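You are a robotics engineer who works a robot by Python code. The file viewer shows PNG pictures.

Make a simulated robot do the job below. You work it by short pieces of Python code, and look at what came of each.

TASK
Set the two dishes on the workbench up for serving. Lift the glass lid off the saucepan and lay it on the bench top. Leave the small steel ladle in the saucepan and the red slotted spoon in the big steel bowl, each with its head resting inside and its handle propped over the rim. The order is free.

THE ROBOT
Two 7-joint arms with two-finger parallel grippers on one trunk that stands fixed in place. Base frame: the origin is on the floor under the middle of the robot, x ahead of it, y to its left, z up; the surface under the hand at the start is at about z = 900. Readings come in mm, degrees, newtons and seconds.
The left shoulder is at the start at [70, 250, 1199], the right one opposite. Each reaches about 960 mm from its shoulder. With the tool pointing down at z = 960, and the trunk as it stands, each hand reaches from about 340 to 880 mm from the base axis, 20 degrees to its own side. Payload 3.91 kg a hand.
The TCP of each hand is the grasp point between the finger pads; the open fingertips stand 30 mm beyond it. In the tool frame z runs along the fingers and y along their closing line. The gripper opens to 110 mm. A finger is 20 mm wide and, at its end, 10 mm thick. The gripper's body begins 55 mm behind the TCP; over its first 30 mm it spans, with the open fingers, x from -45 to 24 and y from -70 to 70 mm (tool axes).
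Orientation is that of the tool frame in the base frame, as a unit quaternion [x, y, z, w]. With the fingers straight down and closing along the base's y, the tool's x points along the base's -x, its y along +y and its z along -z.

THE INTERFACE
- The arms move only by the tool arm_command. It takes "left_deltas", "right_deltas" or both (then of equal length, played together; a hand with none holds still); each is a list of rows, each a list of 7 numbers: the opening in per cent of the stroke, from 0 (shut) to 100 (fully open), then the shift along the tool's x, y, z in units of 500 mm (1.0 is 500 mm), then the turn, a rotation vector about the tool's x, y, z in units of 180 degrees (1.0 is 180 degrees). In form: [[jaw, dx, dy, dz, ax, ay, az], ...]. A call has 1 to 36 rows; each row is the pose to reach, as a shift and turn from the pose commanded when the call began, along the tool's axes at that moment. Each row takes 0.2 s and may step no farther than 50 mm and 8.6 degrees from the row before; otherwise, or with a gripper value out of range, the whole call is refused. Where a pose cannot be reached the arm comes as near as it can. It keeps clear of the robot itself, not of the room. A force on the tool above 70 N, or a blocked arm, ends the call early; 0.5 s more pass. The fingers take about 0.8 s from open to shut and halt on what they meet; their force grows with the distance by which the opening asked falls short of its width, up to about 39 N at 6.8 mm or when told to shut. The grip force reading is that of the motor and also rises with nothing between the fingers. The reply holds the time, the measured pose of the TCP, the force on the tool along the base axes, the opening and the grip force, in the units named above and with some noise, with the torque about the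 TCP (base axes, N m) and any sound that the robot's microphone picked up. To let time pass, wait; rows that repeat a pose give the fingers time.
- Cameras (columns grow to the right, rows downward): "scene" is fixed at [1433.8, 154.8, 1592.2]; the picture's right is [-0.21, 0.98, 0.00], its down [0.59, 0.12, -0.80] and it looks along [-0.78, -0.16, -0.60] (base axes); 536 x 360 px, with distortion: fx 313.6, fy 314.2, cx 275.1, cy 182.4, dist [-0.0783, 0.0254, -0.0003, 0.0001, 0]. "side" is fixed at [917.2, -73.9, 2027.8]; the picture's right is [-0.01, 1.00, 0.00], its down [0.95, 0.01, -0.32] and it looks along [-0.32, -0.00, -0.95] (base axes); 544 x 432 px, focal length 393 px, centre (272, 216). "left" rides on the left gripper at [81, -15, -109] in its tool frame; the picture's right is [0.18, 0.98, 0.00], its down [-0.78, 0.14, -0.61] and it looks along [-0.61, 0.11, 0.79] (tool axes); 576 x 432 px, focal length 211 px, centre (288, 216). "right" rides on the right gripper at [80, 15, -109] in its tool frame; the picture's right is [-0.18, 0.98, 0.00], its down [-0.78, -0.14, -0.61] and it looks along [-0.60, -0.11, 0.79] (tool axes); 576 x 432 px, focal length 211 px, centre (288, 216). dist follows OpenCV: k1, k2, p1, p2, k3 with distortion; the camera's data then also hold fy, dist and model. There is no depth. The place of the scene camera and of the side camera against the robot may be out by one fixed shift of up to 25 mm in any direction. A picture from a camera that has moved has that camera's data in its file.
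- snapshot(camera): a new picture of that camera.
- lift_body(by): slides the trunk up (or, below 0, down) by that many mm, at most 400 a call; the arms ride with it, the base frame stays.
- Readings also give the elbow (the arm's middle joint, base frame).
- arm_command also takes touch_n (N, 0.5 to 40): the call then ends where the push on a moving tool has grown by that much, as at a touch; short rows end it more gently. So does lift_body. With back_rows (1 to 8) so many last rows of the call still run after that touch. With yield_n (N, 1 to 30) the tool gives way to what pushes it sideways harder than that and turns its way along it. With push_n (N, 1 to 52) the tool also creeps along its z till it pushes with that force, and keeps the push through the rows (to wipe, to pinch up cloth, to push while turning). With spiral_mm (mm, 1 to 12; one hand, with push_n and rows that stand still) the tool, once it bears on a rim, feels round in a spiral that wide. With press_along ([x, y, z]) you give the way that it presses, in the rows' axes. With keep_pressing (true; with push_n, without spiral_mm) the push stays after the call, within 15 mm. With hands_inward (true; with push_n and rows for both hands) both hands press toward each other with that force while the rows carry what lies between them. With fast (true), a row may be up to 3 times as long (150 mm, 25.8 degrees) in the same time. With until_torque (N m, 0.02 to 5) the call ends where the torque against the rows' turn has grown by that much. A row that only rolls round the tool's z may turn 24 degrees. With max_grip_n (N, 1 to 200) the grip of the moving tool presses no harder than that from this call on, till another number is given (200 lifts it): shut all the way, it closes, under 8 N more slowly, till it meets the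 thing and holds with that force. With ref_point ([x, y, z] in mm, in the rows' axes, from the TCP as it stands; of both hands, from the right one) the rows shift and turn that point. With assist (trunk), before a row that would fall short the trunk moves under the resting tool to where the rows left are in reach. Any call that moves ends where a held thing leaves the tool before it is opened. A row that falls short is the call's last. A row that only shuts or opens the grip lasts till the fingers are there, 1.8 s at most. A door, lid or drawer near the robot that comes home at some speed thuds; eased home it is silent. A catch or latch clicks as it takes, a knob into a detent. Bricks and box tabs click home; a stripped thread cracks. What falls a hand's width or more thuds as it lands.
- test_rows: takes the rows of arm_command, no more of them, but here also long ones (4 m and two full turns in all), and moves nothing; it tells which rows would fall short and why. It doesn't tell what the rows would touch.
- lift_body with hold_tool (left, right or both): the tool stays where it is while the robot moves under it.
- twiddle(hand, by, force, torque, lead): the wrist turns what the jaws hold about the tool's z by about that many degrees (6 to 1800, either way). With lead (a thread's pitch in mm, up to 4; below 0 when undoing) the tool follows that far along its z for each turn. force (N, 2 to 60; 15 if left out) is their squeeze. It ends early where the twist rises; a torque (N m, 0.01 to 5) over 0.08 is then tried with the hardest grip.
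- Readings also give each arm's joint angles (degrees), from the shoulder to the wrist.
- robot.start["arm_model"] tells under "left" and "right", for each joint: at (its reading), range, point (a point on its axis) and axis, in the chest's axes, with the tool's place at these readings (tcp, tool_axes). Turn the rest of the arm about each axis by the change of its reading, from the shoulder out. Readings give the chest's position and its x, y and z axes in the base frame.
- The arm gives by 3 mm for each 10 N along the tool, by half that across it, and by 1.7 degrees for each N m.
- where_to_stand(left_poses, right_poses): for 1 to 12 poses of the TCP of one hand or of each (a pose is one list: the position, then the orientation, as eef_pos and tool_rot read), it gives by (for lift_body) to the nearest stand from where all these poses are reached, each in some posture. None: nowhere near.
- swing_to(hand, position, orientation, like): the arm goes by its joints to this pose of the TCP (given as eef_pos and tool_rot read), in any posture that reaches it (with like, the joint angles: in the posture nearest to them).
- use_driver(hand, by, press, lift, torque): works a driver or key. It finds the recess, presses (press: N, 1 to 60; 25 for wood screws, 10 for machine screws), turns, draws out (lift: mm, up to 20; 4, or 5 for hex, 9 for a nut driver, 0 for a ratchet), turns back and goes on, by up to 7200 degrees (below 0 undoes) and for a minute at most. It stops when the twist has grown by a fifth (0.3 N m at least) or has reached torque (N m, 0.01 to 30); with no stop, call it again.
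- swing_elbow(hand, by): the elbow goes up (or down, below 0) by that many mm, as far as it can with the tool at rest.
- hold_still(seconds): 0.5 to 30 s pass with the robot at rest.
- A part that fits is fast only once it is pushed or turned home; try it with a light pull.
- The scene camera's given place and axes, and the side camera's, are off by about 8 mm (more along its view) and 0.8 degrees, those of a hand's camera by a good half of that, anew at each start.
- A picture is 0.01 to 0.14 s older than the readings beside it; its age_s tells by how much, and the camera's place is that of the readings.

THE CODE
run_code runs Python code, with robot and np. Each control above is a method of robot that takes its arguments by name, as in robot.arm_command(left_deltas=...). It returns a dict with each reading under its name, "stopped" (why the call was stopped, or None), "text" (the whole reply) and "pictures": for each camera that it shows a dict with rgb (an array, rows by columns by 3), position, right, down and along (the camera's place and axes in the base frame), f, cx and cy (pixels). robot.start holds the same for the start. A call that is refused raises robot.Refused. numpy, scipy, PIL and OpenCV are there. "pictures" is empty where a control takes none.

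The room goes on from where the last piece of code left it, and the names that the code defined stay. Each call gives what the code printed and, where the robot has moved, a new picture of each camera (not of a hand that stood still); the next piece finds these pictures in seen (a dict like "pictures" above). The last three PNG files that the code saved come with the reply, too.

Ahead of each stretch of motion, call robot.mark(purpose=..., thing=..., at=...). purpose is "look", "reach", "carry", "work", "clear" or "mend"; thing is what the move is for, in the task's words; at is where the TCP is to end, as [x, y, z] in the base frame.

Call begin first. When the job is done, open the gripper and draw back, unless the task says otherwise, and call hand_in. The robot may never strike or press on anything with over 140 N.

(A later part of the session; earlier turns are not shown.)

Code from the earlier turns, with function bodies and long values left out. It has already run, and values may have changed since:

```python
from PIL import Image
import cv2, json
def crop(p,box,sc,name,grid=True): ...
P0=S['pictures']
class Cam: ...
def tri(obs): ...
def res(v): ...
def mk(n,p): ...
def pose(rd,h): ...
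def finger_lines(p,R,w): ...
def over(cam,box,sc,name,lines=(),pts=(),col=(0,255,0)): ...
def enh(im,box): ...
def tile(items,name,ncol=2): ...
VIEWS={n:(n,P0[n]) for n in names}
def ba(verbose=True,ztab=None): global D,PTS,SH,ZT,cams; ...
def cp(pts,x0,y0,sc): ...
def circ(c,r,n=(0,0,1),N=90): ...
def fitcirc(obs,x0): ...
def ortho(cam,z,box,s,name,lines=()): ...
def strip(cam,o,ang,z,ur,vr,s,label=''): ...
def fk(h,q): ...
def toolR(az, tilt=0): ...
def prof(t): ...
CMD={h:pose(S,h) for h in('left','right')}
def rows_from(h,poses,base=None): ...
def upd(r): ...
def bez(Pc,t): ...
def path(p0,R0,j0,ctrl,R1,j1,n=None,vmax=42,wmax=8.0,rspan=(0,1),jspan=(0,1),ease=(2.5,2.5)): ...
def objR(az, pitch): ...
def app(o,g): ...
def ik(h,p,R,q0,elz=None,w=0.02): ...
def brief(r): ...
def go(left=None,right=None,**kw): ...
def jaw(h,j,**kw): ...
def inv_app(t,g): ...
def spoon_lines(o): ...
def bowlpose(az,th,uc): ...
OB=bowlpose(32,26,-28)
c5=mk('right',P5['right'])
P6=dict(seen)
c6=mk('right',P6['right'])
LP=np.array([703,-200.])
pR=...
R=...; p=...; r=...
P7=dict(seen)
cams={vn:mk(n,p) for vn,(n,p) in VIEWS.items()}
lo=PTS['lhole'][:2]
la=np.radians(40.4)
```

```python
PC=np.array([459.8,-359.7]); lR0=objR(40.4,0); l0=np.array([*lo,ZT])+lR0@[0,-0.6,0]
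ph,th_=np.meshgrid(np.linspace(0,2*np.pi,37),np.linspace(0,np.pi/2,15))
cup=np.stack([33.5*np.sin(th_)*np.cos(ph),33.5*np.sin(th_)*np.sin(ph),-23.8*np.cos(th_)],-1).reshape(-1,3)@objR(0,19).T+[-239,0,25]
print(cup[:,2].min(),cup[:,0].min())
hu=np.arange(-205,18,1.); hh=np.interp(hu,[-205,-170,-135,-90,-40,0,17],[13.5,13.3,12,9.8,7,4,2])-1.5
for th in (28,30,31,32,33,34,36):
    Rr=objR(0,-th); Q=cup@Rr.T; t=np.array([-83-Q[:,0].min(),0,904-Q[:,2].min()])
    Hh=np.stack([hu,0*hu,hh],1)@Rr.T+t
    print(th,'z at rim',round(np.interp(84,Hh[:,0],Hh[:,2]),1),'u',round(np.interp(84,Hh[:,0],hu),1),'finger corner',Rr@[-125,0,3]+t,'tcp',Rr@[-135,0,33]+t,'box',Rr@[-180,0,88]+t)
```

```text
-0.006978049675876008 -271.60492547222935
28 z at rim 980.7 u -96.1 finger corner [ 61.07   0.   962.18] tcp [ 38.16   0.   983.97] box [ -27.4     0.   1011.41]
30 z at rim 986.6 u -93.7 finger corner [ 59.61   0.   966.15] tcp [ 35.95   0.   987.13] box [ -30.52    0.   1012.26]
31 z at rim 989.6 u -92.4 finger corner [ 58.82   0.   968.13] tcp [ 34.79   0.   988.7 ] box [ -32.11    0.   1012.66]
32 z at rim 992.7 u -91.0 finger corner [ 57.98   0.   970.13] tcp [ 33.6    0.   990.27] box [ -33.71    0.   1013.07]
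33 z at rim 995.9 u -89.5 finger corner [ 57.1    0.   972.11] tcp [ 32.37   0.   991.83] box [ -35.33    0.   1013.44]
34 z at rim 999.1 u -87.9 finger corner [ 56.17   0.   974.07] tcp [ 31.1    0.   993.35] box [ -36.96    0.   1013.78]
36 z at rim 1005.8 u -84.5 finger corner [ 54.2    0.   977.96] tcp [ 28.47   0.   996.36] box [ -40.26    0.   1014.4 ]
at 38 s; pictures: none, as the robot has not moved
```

```python
gD=(np.array([-130,0,32.5]),toolR(0,0)); lk=app((l0,lR0),gD); print(lk[0])
p,R=CMD['right']
robot.mark(purpose='clear',thing='glass lid',at=[float(a) for a in p+[0,0,40]])
r=jaw('right',58)
robot.mark(purpose='reach',thing='small steel ladle',at=[float(a) for a in lk[0]])
p,R=CMD['right']
pR=path(p,R,58,[p+[0,0,45],p+[0,0,70],lk[0]+[0,0,120],lk[0]+[0,0,60],lk[0]+[0,0,10]],lk[1],34,vmax=28,rspan=(0.2,0.9),jspan=(0.35,0.8),ease=(2.5,3.5))
print(np.array([a[0] for a in pR]))
r=go(right=pR)
if r['stopped'] is None:
    p,R=CMD['right']; r=go(right=path(p,R,34,[lk[0]],lk[1],34,n=2,ease=(0,0)),touch_n=4)
```

```text
[ 583.8  -116.22  931.74]
t 38.9 stopped: None
  left [620.1, 231.6, 1201.7] [-0.276, 0.958, 0.023, 0.078] F [-0.3, 0.4, 0.9] M [0.01, 0.0, -0.01] w 109.7 0.1 [109.3, 41.2, -88.6, 94.1, -83.9, 102.2, -95.0]
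  right [702.9, -201.5, 966.6] [0.966, 0.257, 0.001, -0.001] F [-0.5, 0.9, 0.3] M [-0.02, 0.0, 0.01] w 64.1 0.0 [96.1, 31.0, -106.1, 76.5, -82.0, 78.4, 14.1]
  * right joints allow a turn about the tool's z of: [160.0, -180.0]
[[ 702.86 -201.47  973.63]
 [ 701.26 -200.32  990.54]
 [ 690.18 -192.39 1011.07]
 [ 671.9  -179.3  1021.84]
 [ 651.75 -164.88 1025.44]
 [ 631.46 -150.34 1023.39]
 [ 612.2  -136.56 1015.34]
 [ 596.2  -125.1  1000.02]
 [ 586.73 -118.32  978.  ]
 [ 584.14 -116.46  958.95]
 [ 583.81 -116.23  946.76]
 [ 583.8  -116.22  941.74]]
t 41.6 stopped: None
  left [620.2, 231.8, 1201.6] [-0.276, 0.958, 0.023, 0.078] F [0.6, -0.1, -0.1] M [-0.02, 0.01, -0.02] w 109.7 0.1 [109.3, 41.2, -88.6, 94.1, -83.9, 102.2, -95.1]
  right [583.5, -114.6, 943.0] [0.938, 0.348, -0.002, 0.003] F [0.9, -0.1, 0.3] M [0.02, 0.03, 0.03] w 37.5 0.1 [95.9, 30.6, -107.2, 99.1, -87.5, 75.4, 26.8]
  * right joints allow a turn about the tool's z of: [140.0, -190.0]
t 42.6 stopped: None
  left [620.2, 231.7, 1201.6] [-0.276, 0.958, 0.023, 0.078] F [-0.3, 0.5, -0.2] M [-0.01, -0.01, 0.02] w 109.7 0.1 [109.3, 41.1, -88.6, 94.1, -83.9, 102.2, -95.1]
  right [583.0, -117.0, 931.7] [0.939, 0.343, 0.003, 0.0] F [-0.1, -0.2, -0.6] M [0.01, -0.01, -0.01] w 37.5 0.1 [94.8, 31.1, -107.6, 99.4, -88.7, 74.0, 27.3]
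  * right joints allow a turn about the tool's z of: [140.0, -190.0]
at 43 s; pictures: scene, right, side
```

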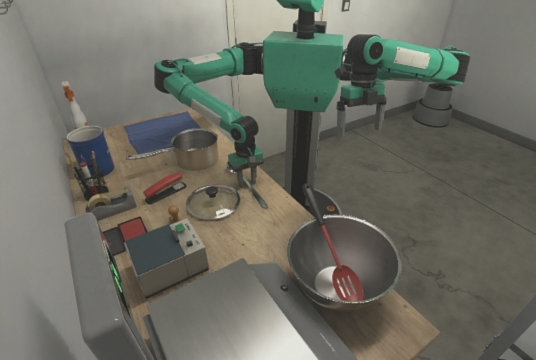

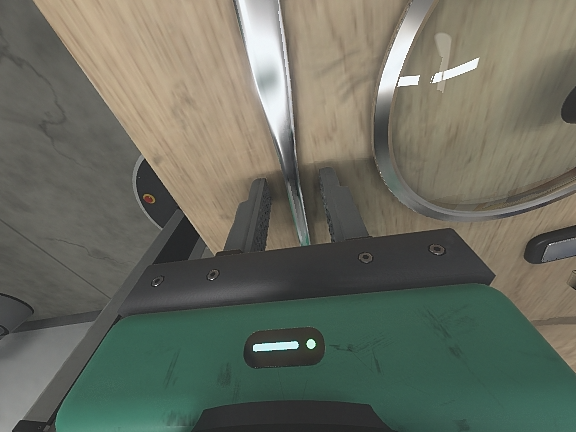

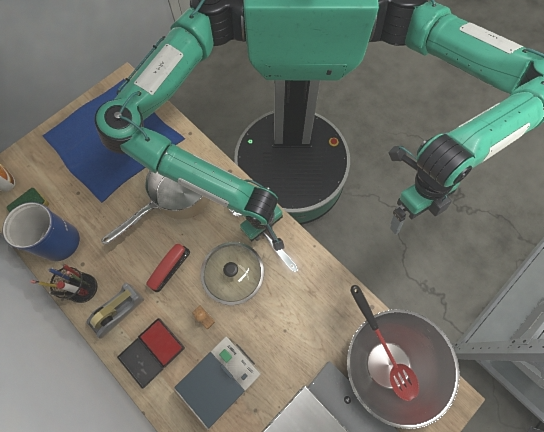

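```python
P8=dict(seen)
r=jaw('right',0,max_grip_n=32)
p,R=CMD['right']; gD2=(lR0.T@(p-l0),lR0.T@R); gD2[0][1]=0; print(gD2)
def panpose(az,th,gap=2):
    Rr=objR(0,-th); Q=cup@Rr.T; t=np.array([-83+gap-Q[:,0].min(),0,904-Q[:,2].min()]); Z=objR(az,0)
    return np.array([*PC,0])+Z@t,Z@Rr
OP=panpose(45,32.3); pp_=app(OP,gD2); d45=objR(45,0)[:,0]; hv=pp_[0]+[0,0,28]+9*d45
pR=path(p,R,0,[p+[0,0,120],p+[0,0,220],hv+[20,25,160],hv+10*d45+[0,0,80],hv],pp_[1],0,vmax=28,wmax=6,rspan=(0.15,0.85),ease=(3,4))
LQ=np.vstack([cup,np.stack([hu,0*hu,hh],1)])
for a,B,j in pR:
    o=inv_app((a,B),gD2); Q=o[0]+LQ@o[1].T; rr=np.hypot(*(Q[:,:2]-PC).T)
    print(a,'clear',round(np.hypot(rr-85,np.maximum(Q[:,2]-994,0)).min(),1))
print(robot.test_rows(right_deltas=rows_from('right',pR+[(*pp_,0)]))['text'])
over(mk('scene',P8['scene']),(160,115,230,175),12,'a.png',[circ((*PC,993),84),circ((*PC,899),85)]);
```

```text
t 43.7 stopped: None
  left [620.2, 231.7, 1201.6] [-0.276, 0.958, 0.023, 0.078] F [-0.1, 0.2, 0.1] M [-0.01, -0.04, 0.0] w 109.7 0.0 [109.3, 41.2, -88.6, 94.1, -83.9, 102.2, -95.1]
  right [583.3, -116.9, 931.7] [0.939, 0.343, 0.001, -0.001] F [0.9, 0.6, -0.5] M [0.03, 0.01, 0.0] w 9.0 31.4 [94.8, 31.0, -107.6, 99.2, -88.5, 74.2, 27.2]
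  * right joints allow a turn about the tool's z of: [140.0, -190.0]
(array([-130.82,    0.  ,   32.46]), array([[ 1., -0.,  0.],
       [-0., -1.,  0.],
       [ 0., -0., -1.]]))
[ 583.3  -116.9   938.02] clear 59.6
[ 583.27 -116.99  953.37] clear 59.6
[ 582.99 -117.71  977.73] clear 58.8
[ 582.07 -120.14 1004.68] clear 56.6
[ 580.12 -125.24 1031.2 ] clear 58.3
[ 576.78 -133.92 1056.6 ] clear 63.1
[ 571.79 -146.81 1079.84] clear 67.7
[ 565.12 -163.94 1099.66] clear 70.7
[ 556.95 -184.68 1114.94] clear 71.7
[ 547.65 -208.02 1124.92] clear 71.3
[ 537.62 -232.78 1129.02] clear 70.3
[ 527.31 -257.63 1126.63] clear 68.9
[ 517.35 -280.83 1117.09] clear 65.7
[ 508.61 -300.1  1100.37] clear 51.0
[ 501.88 -313.6  1077.99] clear 29.6
[ 497.56 -320.97 1054.48] clear 19.0
[ 495.34 -324.02 1036.6 ] clear 15.3
[ 494.21 -325.29 1025.22] clear 13.6
[ 493.78 -325.72 1020.51] clear 13.0
every row is in reach
at 44 s; pictures: scene, right, side, a.png
```

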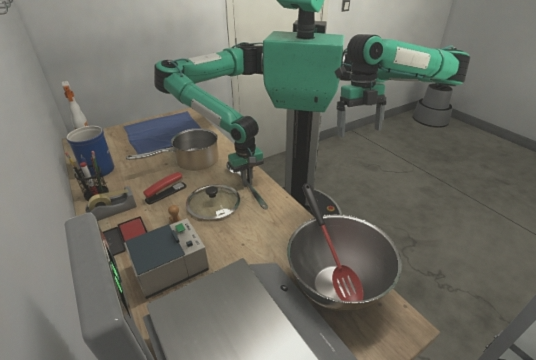

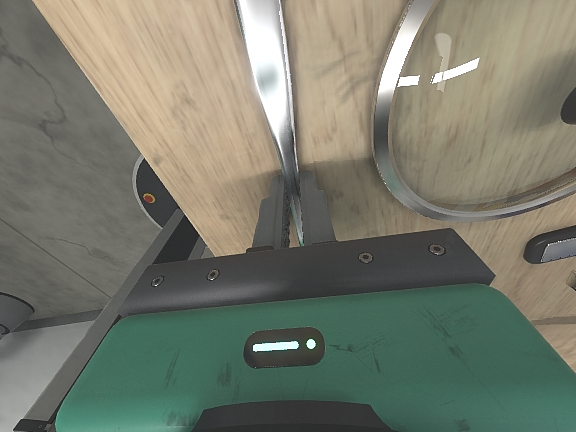

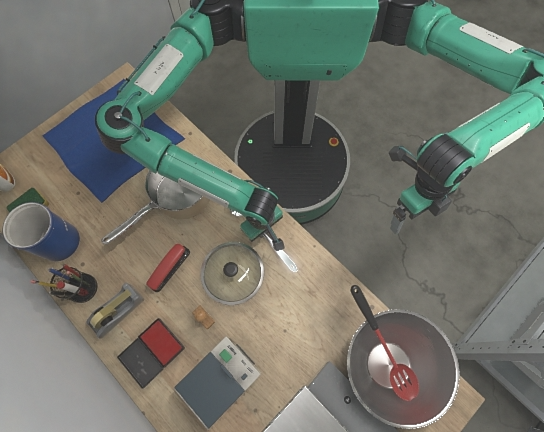

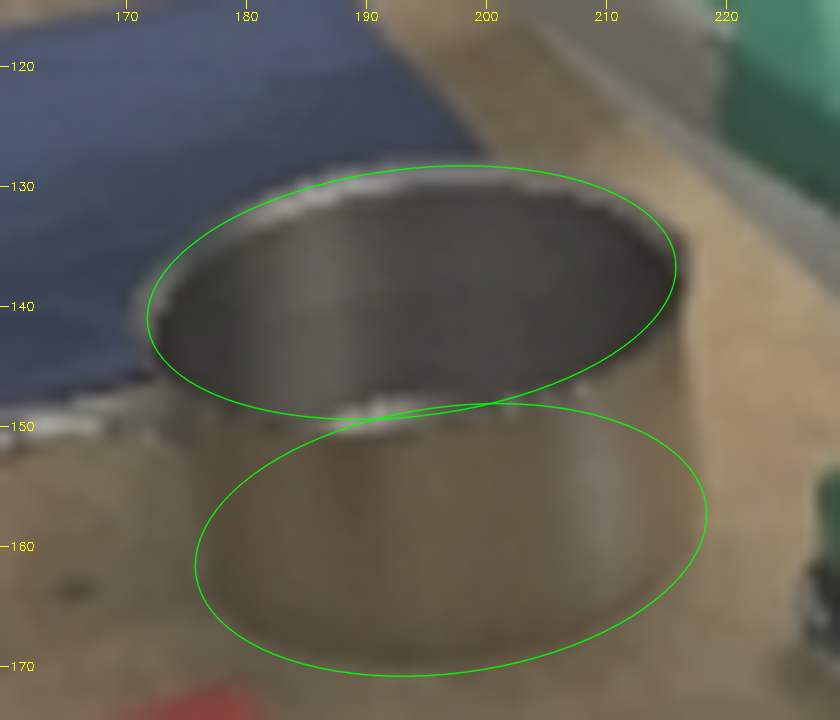

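```python
P9=dict(seen)
robot.mark(purpose='carry',thing='small steel ladle',at=[float(a) for a in pp_[0]])
r=go(right=pR)
```

```text
t 45.4 stopped: stopped in row 7 (right hand): the held thing left the tool; the commanded pose is now the measured one
  left [619.6, 231.9, 1200.8] [-0.276, 0.958, 0.023, 0.078] F [-0.7, 0.2, -0.6] M [0.0, -0.01, 0.0] w 109.7 0.1 [109.4, 41.1, -88.6, 94.0, -83.9, 102.3, -95.1]
  right [572.5, -143.2, 1072.4] [0.938, 0.346, 0.026, -0.01] F [1.4, -0.7, 0.3] M [0.0, 0.01, -0.03] w 1.0 0.1 [106.2, 37.3, -101.1, 104.4, -79.3, 82.9, 25.0]
  * right joints allow a turn about the tool's z of: [150.0, -190.0]
  * stopped in row 7 (right hand): the held thing left the tool; the commanded pose is now the measured one
at 45 s; pictures: scene, right, side
```

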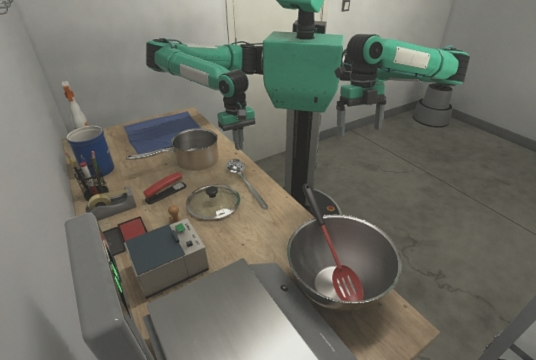

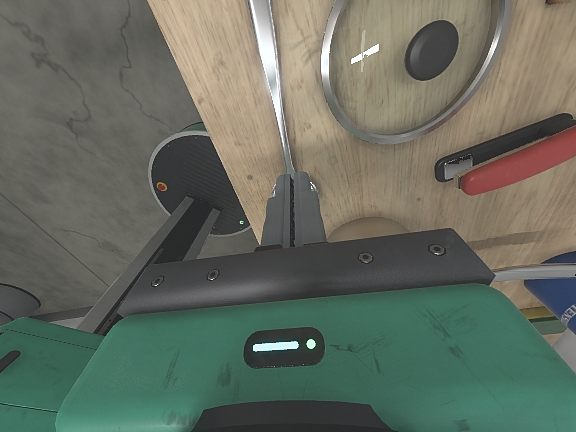

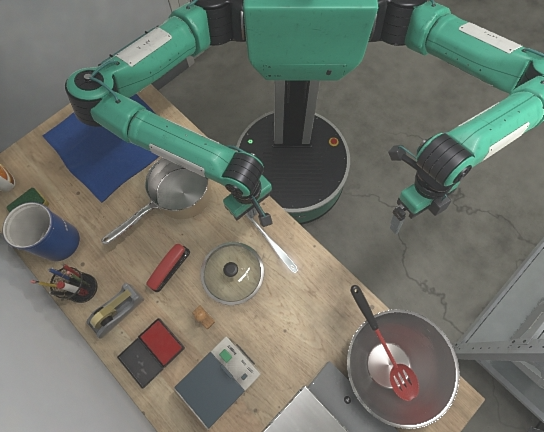

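```python
P10=dict(seen); print(r['text'])
cs=dict(side0=mk('side',P0['side']),side10=mk('side',P10['side']),sc0=mk('scene',P0['scene']),sc10=mk('scene',P10['scene']),r8=mk('right',P8['right']),r9=mk('right',P9['right']),r10=mk('right',P10['right']))
Image.fromarray(np.vstack([strip(cs[n],lo,la,ZT+10,(-290,30),(-24,24),3.5,n) for n in cs])).save('a.png')
a=crop(P8['right'],(235,110,355,260),5,'b.png'); b=crop(P9['right'],(235,110,355,260),5,'b.png'); Image.fromarray(np.hstack([a,b])).save('b.png')
```

```text
time_s: 45.4
left_eef_pos: [619.6, 231.9, 1200.8]
left_tool_rot: [-0.276, 0.958, 0.023, 0.078]
left_wrist_force: [-0.7, 0.2, -0.6]
left_moment: [0.0, -0.01, 0.0]
left_grip_width: 109.7
left_finger_force: 0.1
left_joint angles: [109.4, 41.1, -88.6, 94.0, -83.9, 102.3, -95.1]
left_elbow: [367.2, 496.2, 1304.0]
right_eef_pos: [572.5, -143.2, 1072.4]
right_tool_rot: [0.938, 0.346, 0.026, -0.01]
right_wrist_force: [1.4, -0.7, 0.3]
right_moment: [0.0, 0.01, -0.03]
right_grip_width: 1.0
right_finger_force: 0.1
right_joint angles: [106.2, 37.3, -101.1, 104.4, -79.3, 82.9, 25.0]
right_elbow: [388.1, -478.0, 1284.9]
right joints allow a turn about the tool's z of: [150.0, -190.0]
trunk travel left (down, up): [-633.0, 307.0]
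chest position: [3.8, -0.2, 1197.0]
chest axes: [[1.0, 0.0002, -0.0035], [-0.0002, 1.0, 0.0004], [0.0035, -0.0004, 1.0]]
stopped in row 7 (right hand): the held thing left the tool; the commanded pose is now the measured one
at 45 s; pictures: a.png, b.png
```

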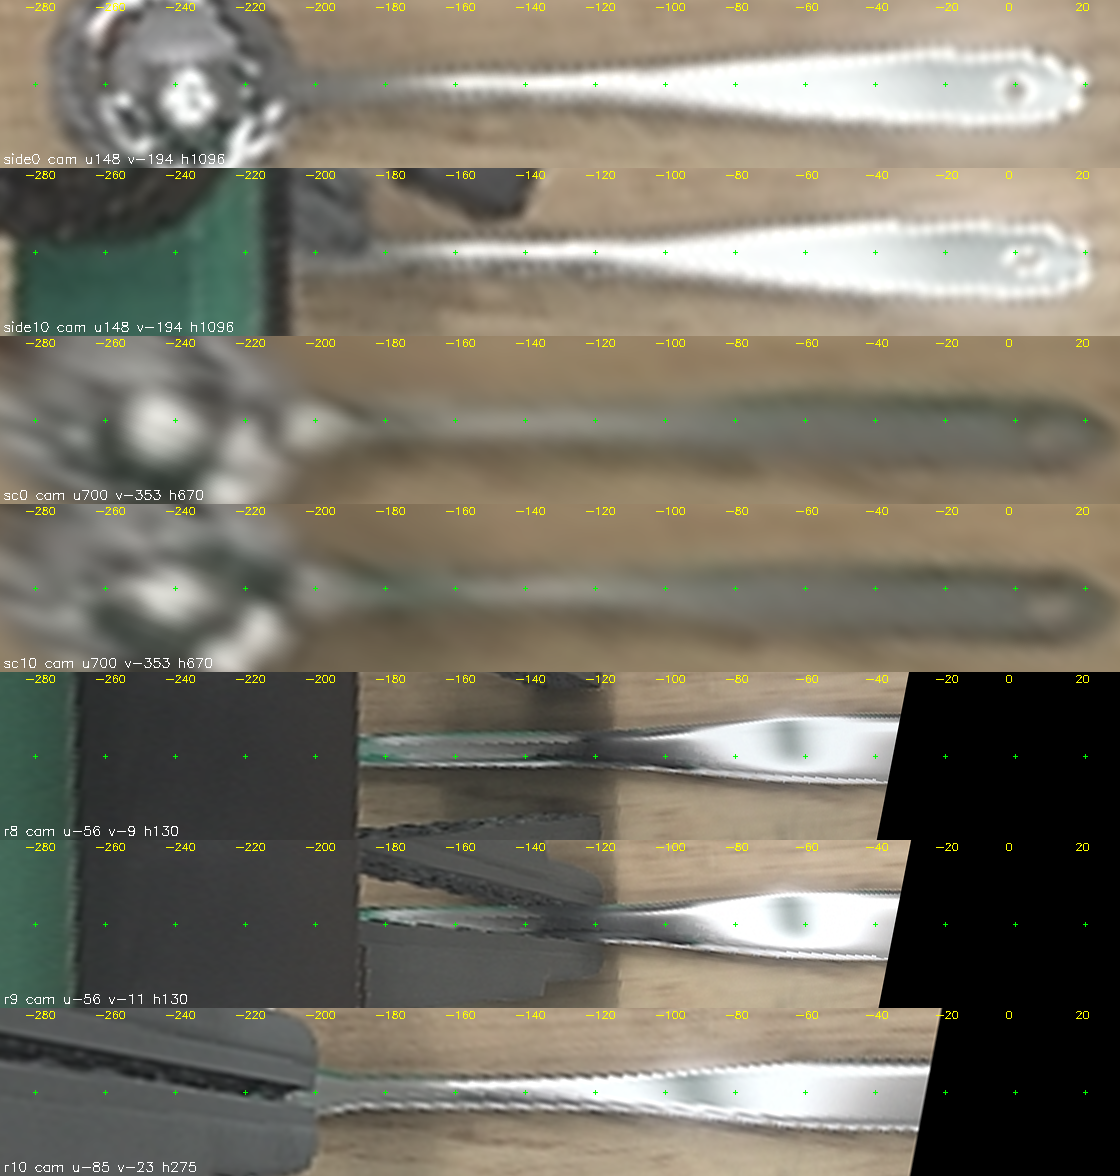

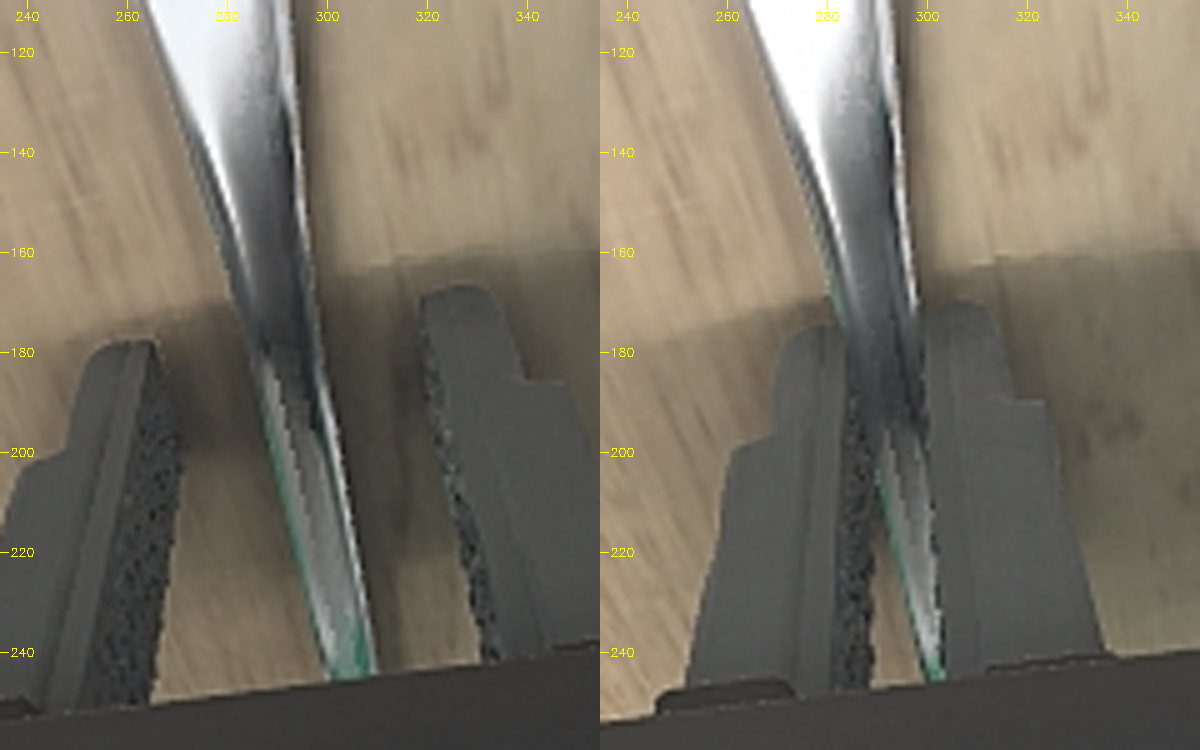

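```python
l0=np.array([*lo,ZT])+lR0@[2,-0.8,0]
gD=(np.array([-138,0,32.0]),toolR(0,0)); lk=app((l0,lR0),gD); print(lk[0])
robot.mark(purpose='mend',thing='small steel ladle',at=[float(a) for a in lk[0]])
p,R=CMD['right']
r=go(right=path(p,R,8,[lk[0]+[0,0,90],lk[0]+[0,0,50],lk[0]+[0,0,10]],lk[1],34,vmax=26,jspan=(0,0.3),ease=(2,3.5)),max_grip_n=200)
if r['stopped'] is None:
    p,R=CMD['right']; r=go(right=path(p,R,34,[lk[0]],lk[1],34,n=2,ease=(0,0)),touch_n=4)
    r=jaw('right',0,max_grip_n=200)
    P11=robot.snapshot(camera='right')['pictures']
    p,R=CMD['right']; gD2=(lR0.T@(p-l0),lR0.T@R); print(gD2[0]); gD2[0][1]=0
    if r['right_grip_width']>6:
        robot.mark(purpose='carry',thing='small steel ladle',at=[float(a) for a in app(OP,gD2)[0]])
        r=go(right=path(p,R,0,[p+[0,0,22]],R,0,n=4,ease=(2,1.5)))
```

```text
[ 579.36 -120.26  931.24]
t 47.4 stopped: None
  left [620.5, 233.3, 1200.5] [-0.276, 0.958, 0.023, 0.078] F [0.3, -0.1, 0.1] M [-0.02, -0.01, 0.01] w 109.7 0.0 [109.4, 41.1, -88.6, 94.0, -83.9, 102.4, -95.1]
  right [578.9, -118.1, 939.6] [0.938, 0.346, 0.002, -0.001] F [-0.9, -0.1, -0.5] M [0.02, 0.01, 0.0] w 37.5 0.1 [95.8, 31.6, -107.4, 100.4, -88.0, 74.8, 27.3]
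  * right joints allow a turn about the tool's z of: [140.0, -190.0]
t 48.3 stopped: None
  left [620.5, 233.2, 1200.6] [-0.276, 0.958, 0.023, 0.078] F [0.4, 0.3, 1.7] M [-0.03, -0.03, 0.02] w 109.7 0.1 [109.4, 41.1, -88.6, 94.0, -83.9, 102.4, -95.1]
  right [579.5, -123.1, 931.5] [0.938, 0.346, -0.004, -0.001] F [-1.6, 0.9, 0.4] M [0.0, -0.03, 0.0] w 37.5 0.0 [95.0, 31.6, -107.6, 99.9, -88.1, 74.6, 26.8]
  * right joints allow a turn about the tool's z of: [140.0, -190.0]
t 49.1 stopped: None
  left [620.5, 233.3, 1200.6] [-0.276, 0.958, 0.023, 0.078] F [0.5, -0.1, -0.8] M [0.0, 0.0, -0.01] w 109.7 0.1 [109.4, 41.1, -88.6, 94.0, -83.9, 102.4, -95.1]
  right [579.3, -123.2, 932.0] [0.938, 0.346, -0.004, -0.001] F [0.1, 0.9, -0.2] M [0.01, 0.02, -0.01] w 8.6 38.6 [95.0, 31.6, -107.6, 99.9, -88.1, 74.6, 26.8]
  * right joints allow a turn about the tool's z of: [140.0, -190.0]
[-139.95   -2.2    32.76]
t 50.2 stopped: None
  left [620.4, 233.2, 1200.7] [-0.276, 0.958, 0.023, 0.078] F [-0.6, 0.6, 0.0] M [-0.01, -0.03, 0.0] w 109.7 0.0 [109.4, 41.1, -88.6, 94.0, -83.9, 102.4, -95.1]
  right [580.2, -120.2, 954.0] [0.938, 0.346, -0.004, -0.001] F [-0.1, 0.6, -1.0] M [-0.04, 0.01, -0.01] w 8.6 39.1 [96.6, 31.9, -106.4, 100.2, -86.5, 76.4, 26.5]
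  * right joints allow a turn about the tool's z of: [140.0, -190.0]
at 50 s; pictures: scene, right, side
```

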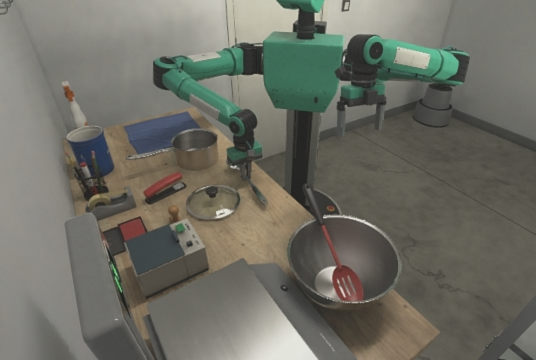

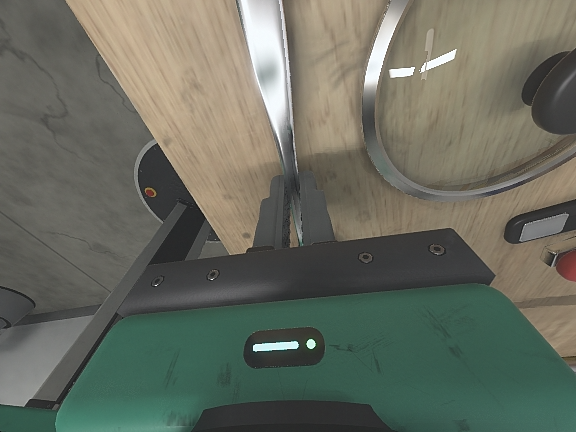

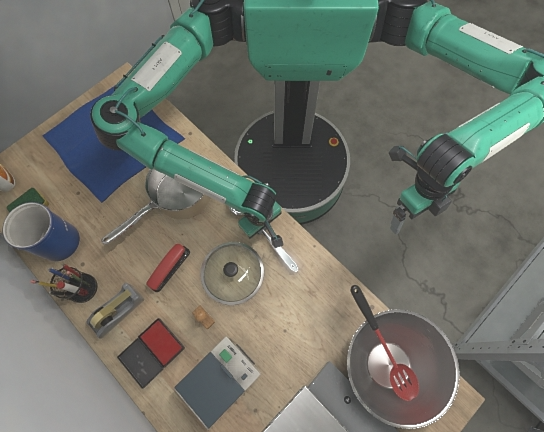

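```python
P12=dict(seen)
r=upd(robot.hold_still(seconds=1.0)); brief(r)
P13=robot.snapshot(camera='right')['pictures']
Image.fromarray(np.hstack([crop(q['right'],(225,0,335,260),3.5,'b.png') for q in (P11,P12,P13)])).save('b.png')
def ladle_lines(o):
    t=np.linspace(0,2*np.pi,40); rim=np.stack([33.5*np.cos(t),33.5*np.sin(t),0*t],1)@objR(0,19).T+[-239,0,25]
    return [o[0]+a@o[1].T for a in (rim,np.stack([hu,0*hu,hh+1.5],1),circ((0,0,4),3.5))]
o=inv_app(CMD['right'],gD2)
a=over(mk('scene',P12['scene']),(210,145,280,215),8,'a.png',ladle_lines(o)); b=over(mk('side',P12['side']),(240,210,310,280),8,'a.png',ladle_lines(o))
Image.fromarray(np.hstack([a,b])).save('a.png')
```

```text
t 51.2 stopped: None
  left [620.5, 233.2, 1200.6] [-0.276, 0.958, 0.023, 0.078] F [-0.4, 0.0, 0.6] M [-0.06, 0.02, -0.01] w 109.7 0.0 [109.4, 41.1, -88.6, 94.0, -83.8, 102.4, -95.1]
  right [580.2, -120.1, 953.7] [0.938, 0.345, -0.004, -0.001] F [0.0, 0.0, -0.6] M [0.02, 0.01, 0.04] w 8.6 39.2 [96.6, 31.9, -106.4, 100.2, -86.5, 76.4, 26.5]
at 51 s; pictures: scene, side, b.png, a.png
```

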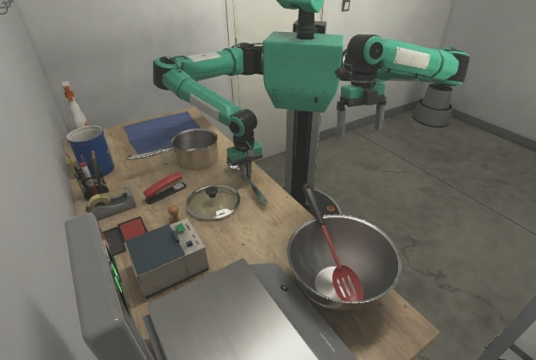

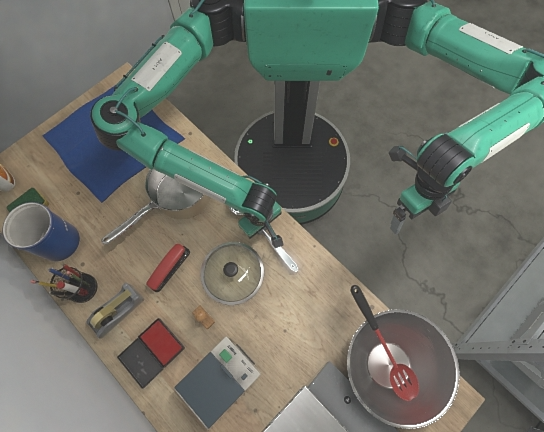

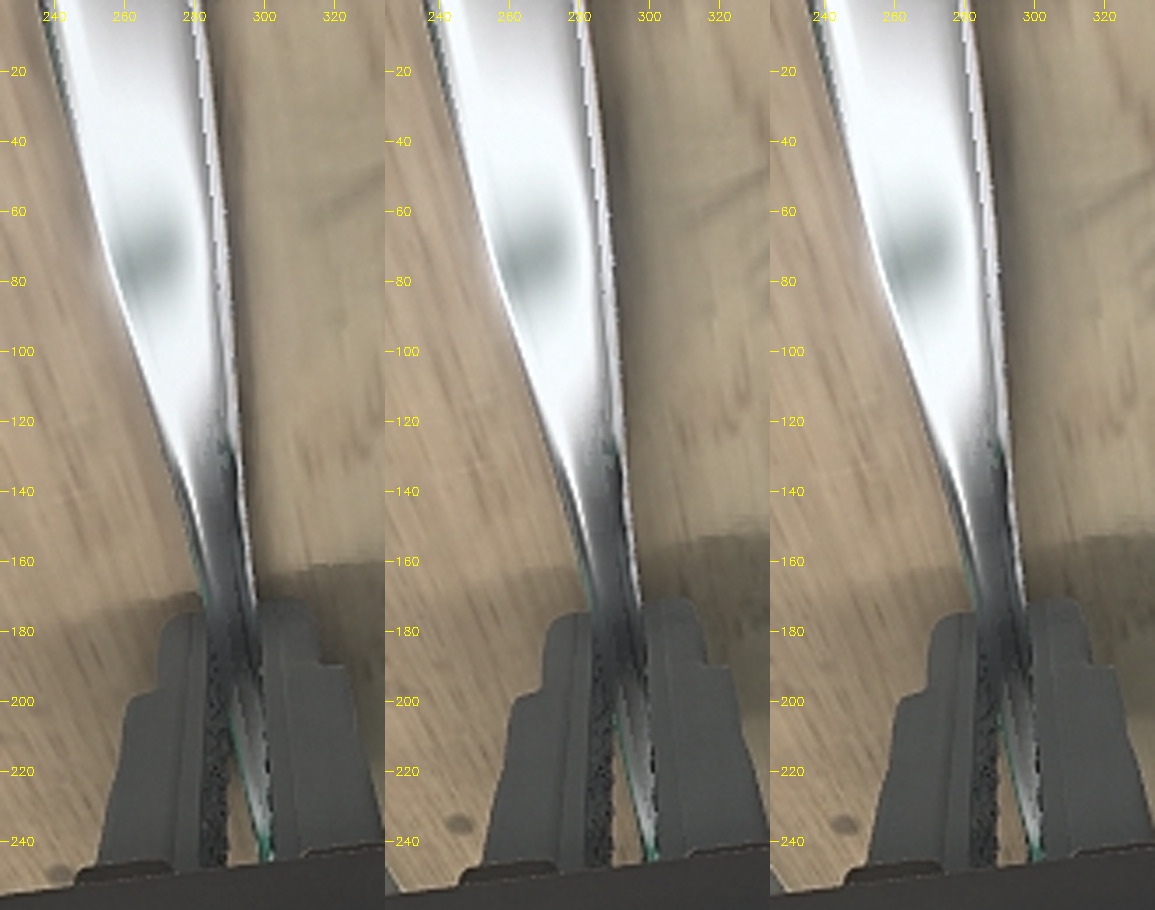

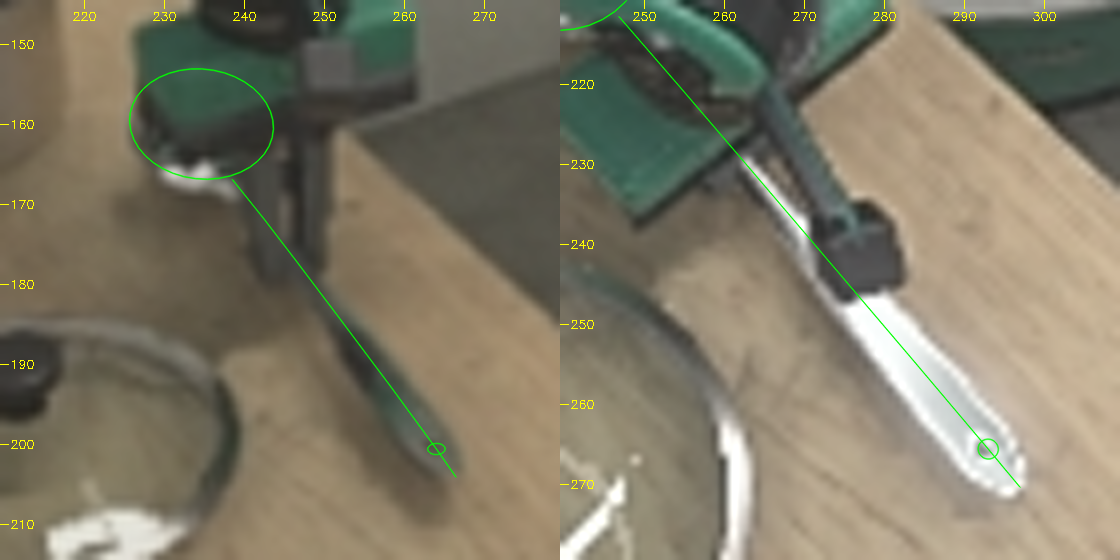

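```python
p,R=CMD['right']; pp_=app(OP,gD2); hv=pp_[0]+[0,0,26]+9*d45
pR=path(p,R,0,[p+[0,0,90],p+[0,0,175],hv+[20,25,150],hv+10*d45+[0,0,80],hv],pp_[1],0,vmax=26,wmax=6,rspan=(0.15,0.85),ease=(3,4))
cl=[]
for a,B,j in pR:
    o=inv_app((a,B),gD2); Q=o[0]+LQ@o[1].T; rr=np.hypot(*(Q[:,:2]-PC).T); cl.append(np.hypot(rr-85,np.maximum(Q[:,2]-994,0)).min())
print(np.array(cl)); print('body',pp_[0]+np.array([[-45,70,-55],[-45,-70,-55],[-24,70,-55]])@pp_[1].T)
if min(cl)>10: r=go(right=pR)
```

```text
[63.35 63.19 61.84 60.86 62.32 63.21 62.78 61.36 59.84 59.02 59.15 60.07 58.97 44.93 26.56 18.5  15.11 13.56 13.  ]
body [[ 484.2  -434.76 1010.58]
 [ 384.82 -336.15 1011.01]
 [ 496.78 -422.13 1021.68]]
t 56.0 stopped: None
  left [621.2, 231.2, 1199.9] [-0.276, 0.958, 0.024, 0.077] F [0.2, 0.4, 0.3] M [-0.02, 0.0, 0.0] w 109.7 0.0 [109.2, 41.0, -88.6, 93.8, -84.0, 102.2, -95.2]
  right [486.5, -332.8, 1014.0] [0.888, 0.369, 0.255, -0.104] F [0.3, 0.1, -0.4] M [0.01, 0.0, 0.02] w 8.6 38.9 [93.9, 83.7, -98.0, 127.8, -91.8, 54.6, -1.2]
  * right joints allow a turn about the tool's z of: [170.0, -170.0]
at 56 s; pictures: scene, right, side
```

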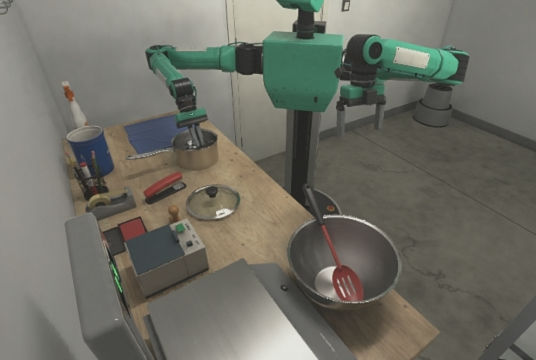

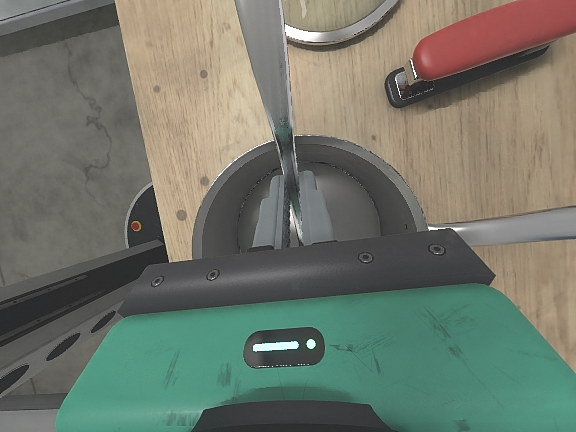

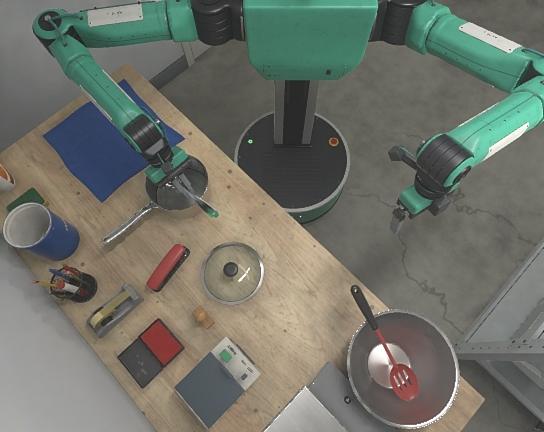

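```python
P14=dict(seen)
p,R=CMD['right']; tg=pp_[0]+1.0*d45; print(tg)
r=go(right=path(p,R,0,[tg+[0,0,9],tg+[0,0,-5]],pp_[1],0,n=10,ease=(0,5)),touch_n=1.5)
print(CMD['right'][0]-tg)
```

```text
[ 482.55 -336.95  987.89]
t 58.2 stopped: stopped in row 8 (right hand): the force on the tool changed by as much as was asked; the commanded pose now lies on the row's line, as far along as the tool got
  left [621.2, 231.1, 1199.8] [-0.276, 0.958, 0.024, 0.077] F [0.0, -0.3, 0.3] M [0.0, 0.02, 0.0] w 109.7 0.0 [109.2, 41.0, -88.6, 93.8, -84.0, 102.2, -95.2]
  right [482.0, -337.8, 988.7] [0.888, 0.368, 0.255, -0.104] F [-0.6, -0.6, 0.1] M [0.04, -0.02, 0.02] w 8.6 38.8 [90.9, 84.5, -99.3, 127.8, -94.3, 51.3, -1.9]
  * right joints allow a turn about the tool's z of: [170.0, -170.0]
  * stopped in row 8 (right hand): the force on the tool changed by as much as was asked; the commanded pose now lies on the row's line, as far along as the tool got
[-0.55 -0.85  0.81]
at 58 s; pictures: scene, right, side
```

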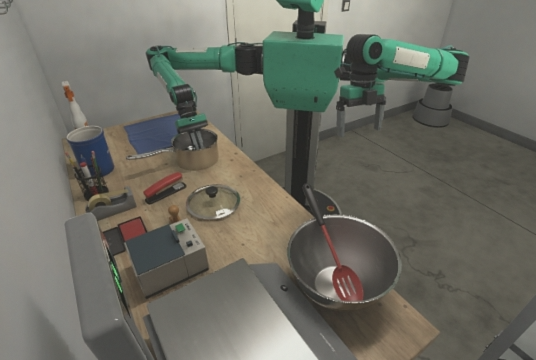

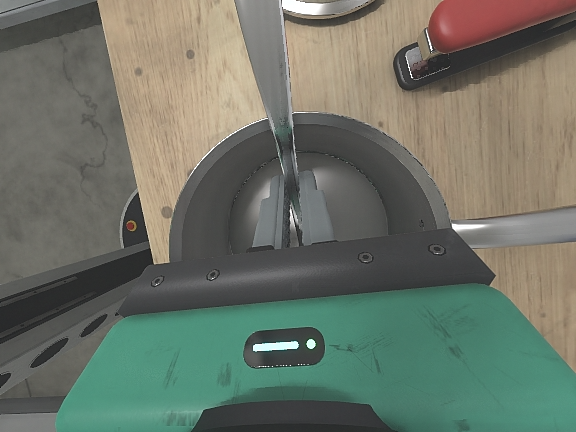

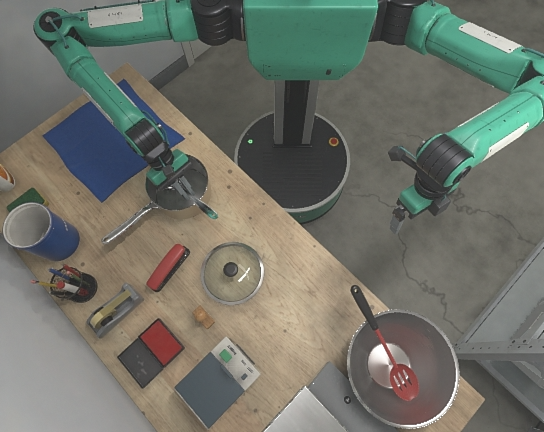

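```python
end=np.array([395,-435,1175.])
robot.mark(purpose='clear',thing='small steel ladle',at=[float(a) for a in end])
r=jaw('right',30)
p,R=CMD['right']
pR=path(p,R,30,[p-70*R[:,2]+[0,0,20],end],R,100,vmax=30,jspan=(0.35,0.95),ease=(3,3))
t=robot.test_rows(right_deltas=rows_from('right',pR))['text']; print(t)
if 'every row' in t: r=go(right=pR)
```

```text
t 58.7 stopped: None
  left [621.2, 231.2, 1199.8] [-0.276, 0.958, 0.024, 0.077] F [0.8, -0.3, 0.0] M [-0.02, 0.03, -0.03] w 109.7 0.1 [109.2, 41.0, -88.6, 93.8, -84.0, 102.2, -95.2]
  right [481.9, -337.7, 988.7] [0.888, 0.369, 0.254, -0.105] F [1.4, 0.6, -0.7] M [-0.03, -0.01, 0.03] w 33.2 0.1 [90.9, 84.5, -99.3, 127.8, -94.2, 51.3, -1.9]
  * right joints allow a turn about the tool's z of: [170.0, -170.0]
every row is in reach
t 61.4 stopped: None
  left [621.2, 230.9, 1199.8] [-0.276, 0.958, 0.024, 0.077] F [-0.9, 0.5, -0.2] M [-0.02, 0.04, -0.05] w 109.7 0.1 [109.2, 41.0, -88.7, 93.7, -84.0, 102.2, -95.3]
  right [398.0, -435.3, 1174.8] [0.888, 0.368, 0.255, -0.108] F [0.7, 0.2, 0.4] M [-0.01, 0.01, 0.0] w 109.9 0.0 [107.9, 100.7, -80.6, 125.9, -66.9, 82.9, -15.9]
  * right joints allow a turn about the tool's z of: [190.0, -150.0]
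at 61 s; pictures: scene, right, side
```

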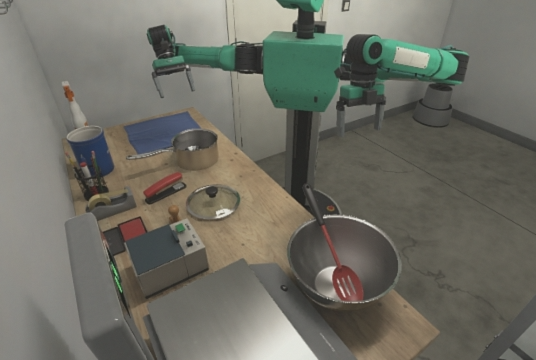

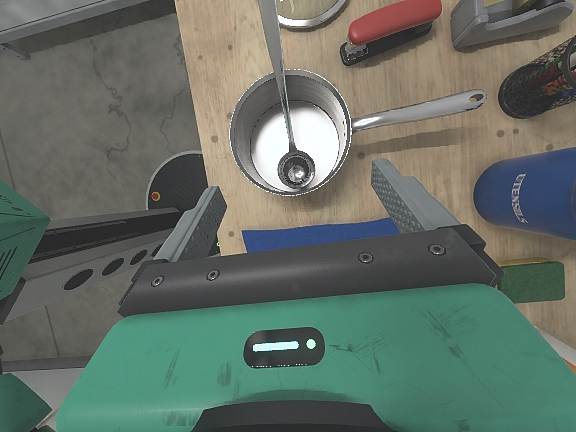

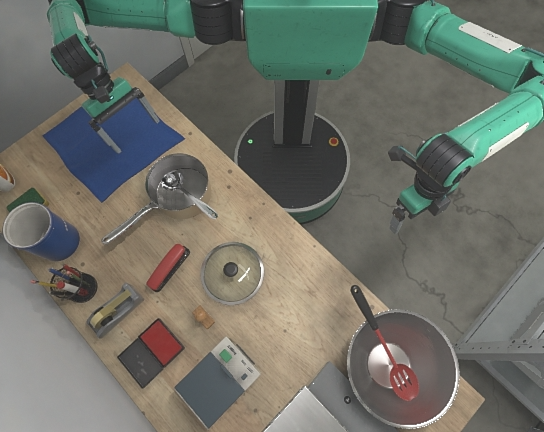

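```python
PF=dict(seen)
dd=np.abs(cv2.GaussianBlur(PF['side']['rgb'],(3,3),0).astype(int)-cv2.GaussianBlur(P0['side']['rgb'],(3,3),0)).clip(0,85).astype(np.uint8)*3
d2=np.abs(cv2.GaussianBlur(PF['side']['rgb'],(3,3),0).astype(int)-cv2.GaussianBlur(P6['side']['rgb'],(3,3),0)).clip(0,85).astype(np.uint8)*3
Image.fromarray(np.hstack([dd,d2])).save('a.png')
L=ladle_lines(OP)+spoon_lines(OB)
over(mk('side',PF['side']),(130,140,470,432),3.3,'b.png',L); over(mk('scene',PF['scene']),(160,115,410,320),4.5,'c.png',L);
```

```text
at 61 s; pictures: a.png, b.png, c.png
```

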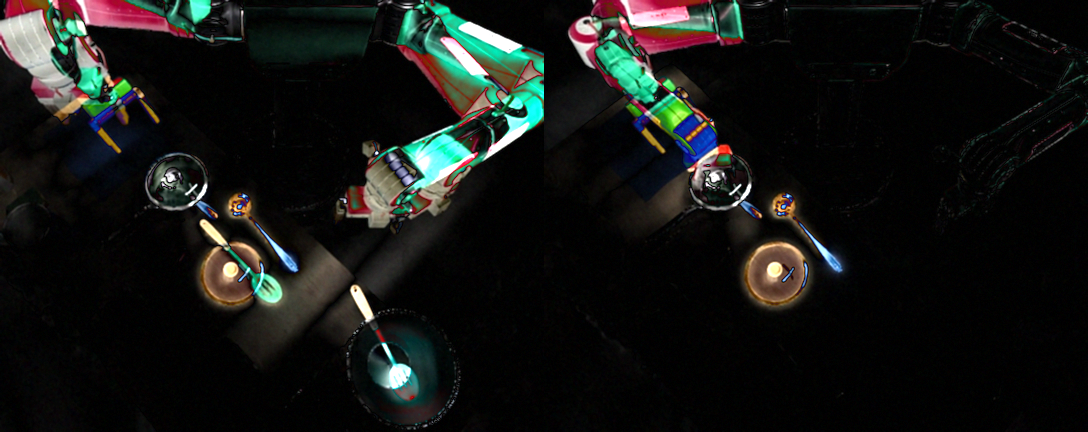

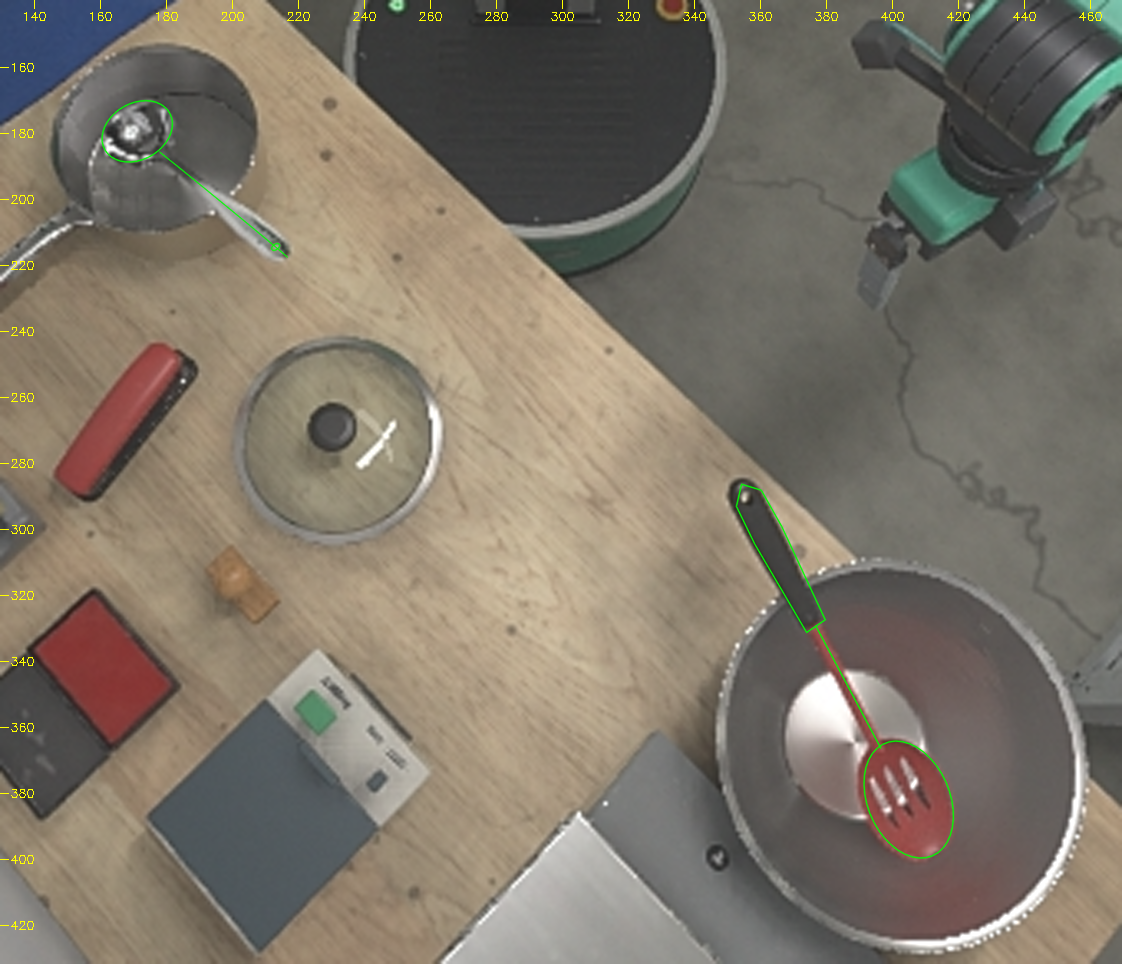

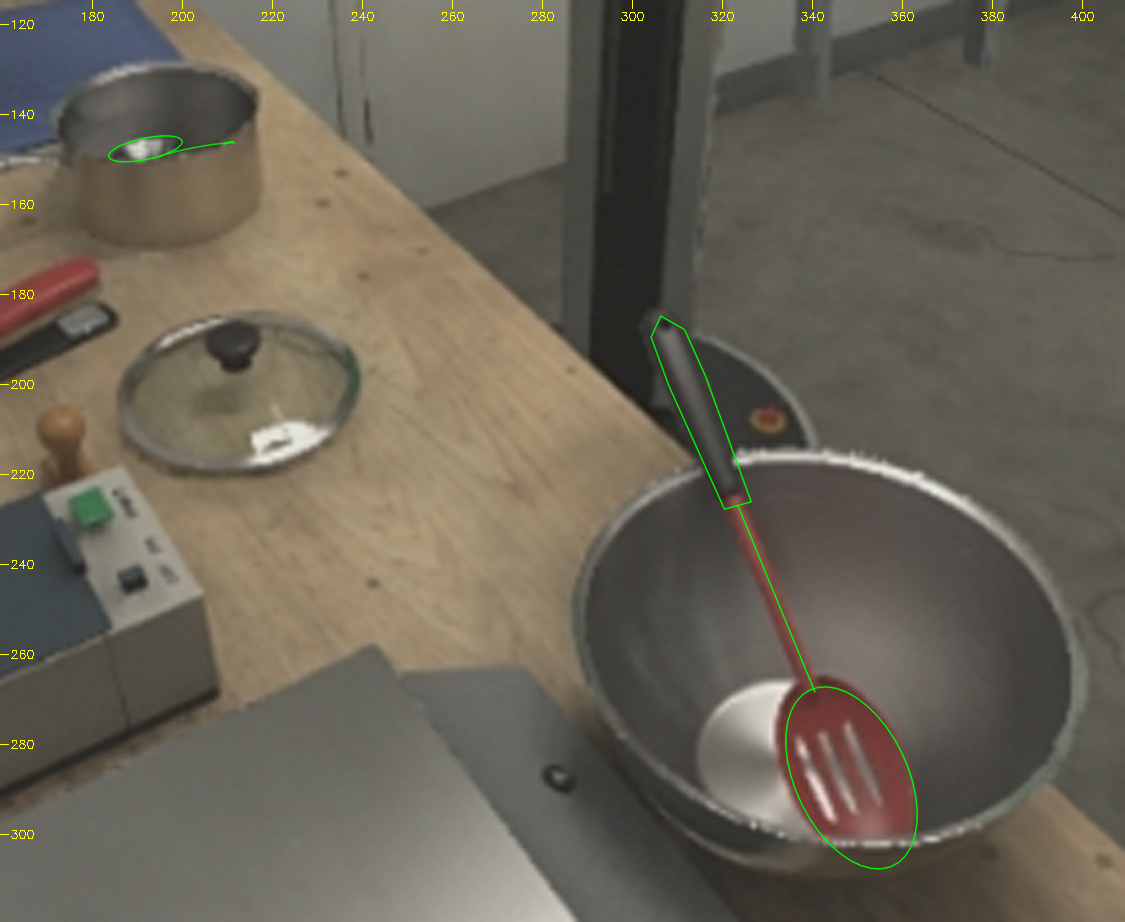

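Request:
hand_in()

```text
Handed in.
```

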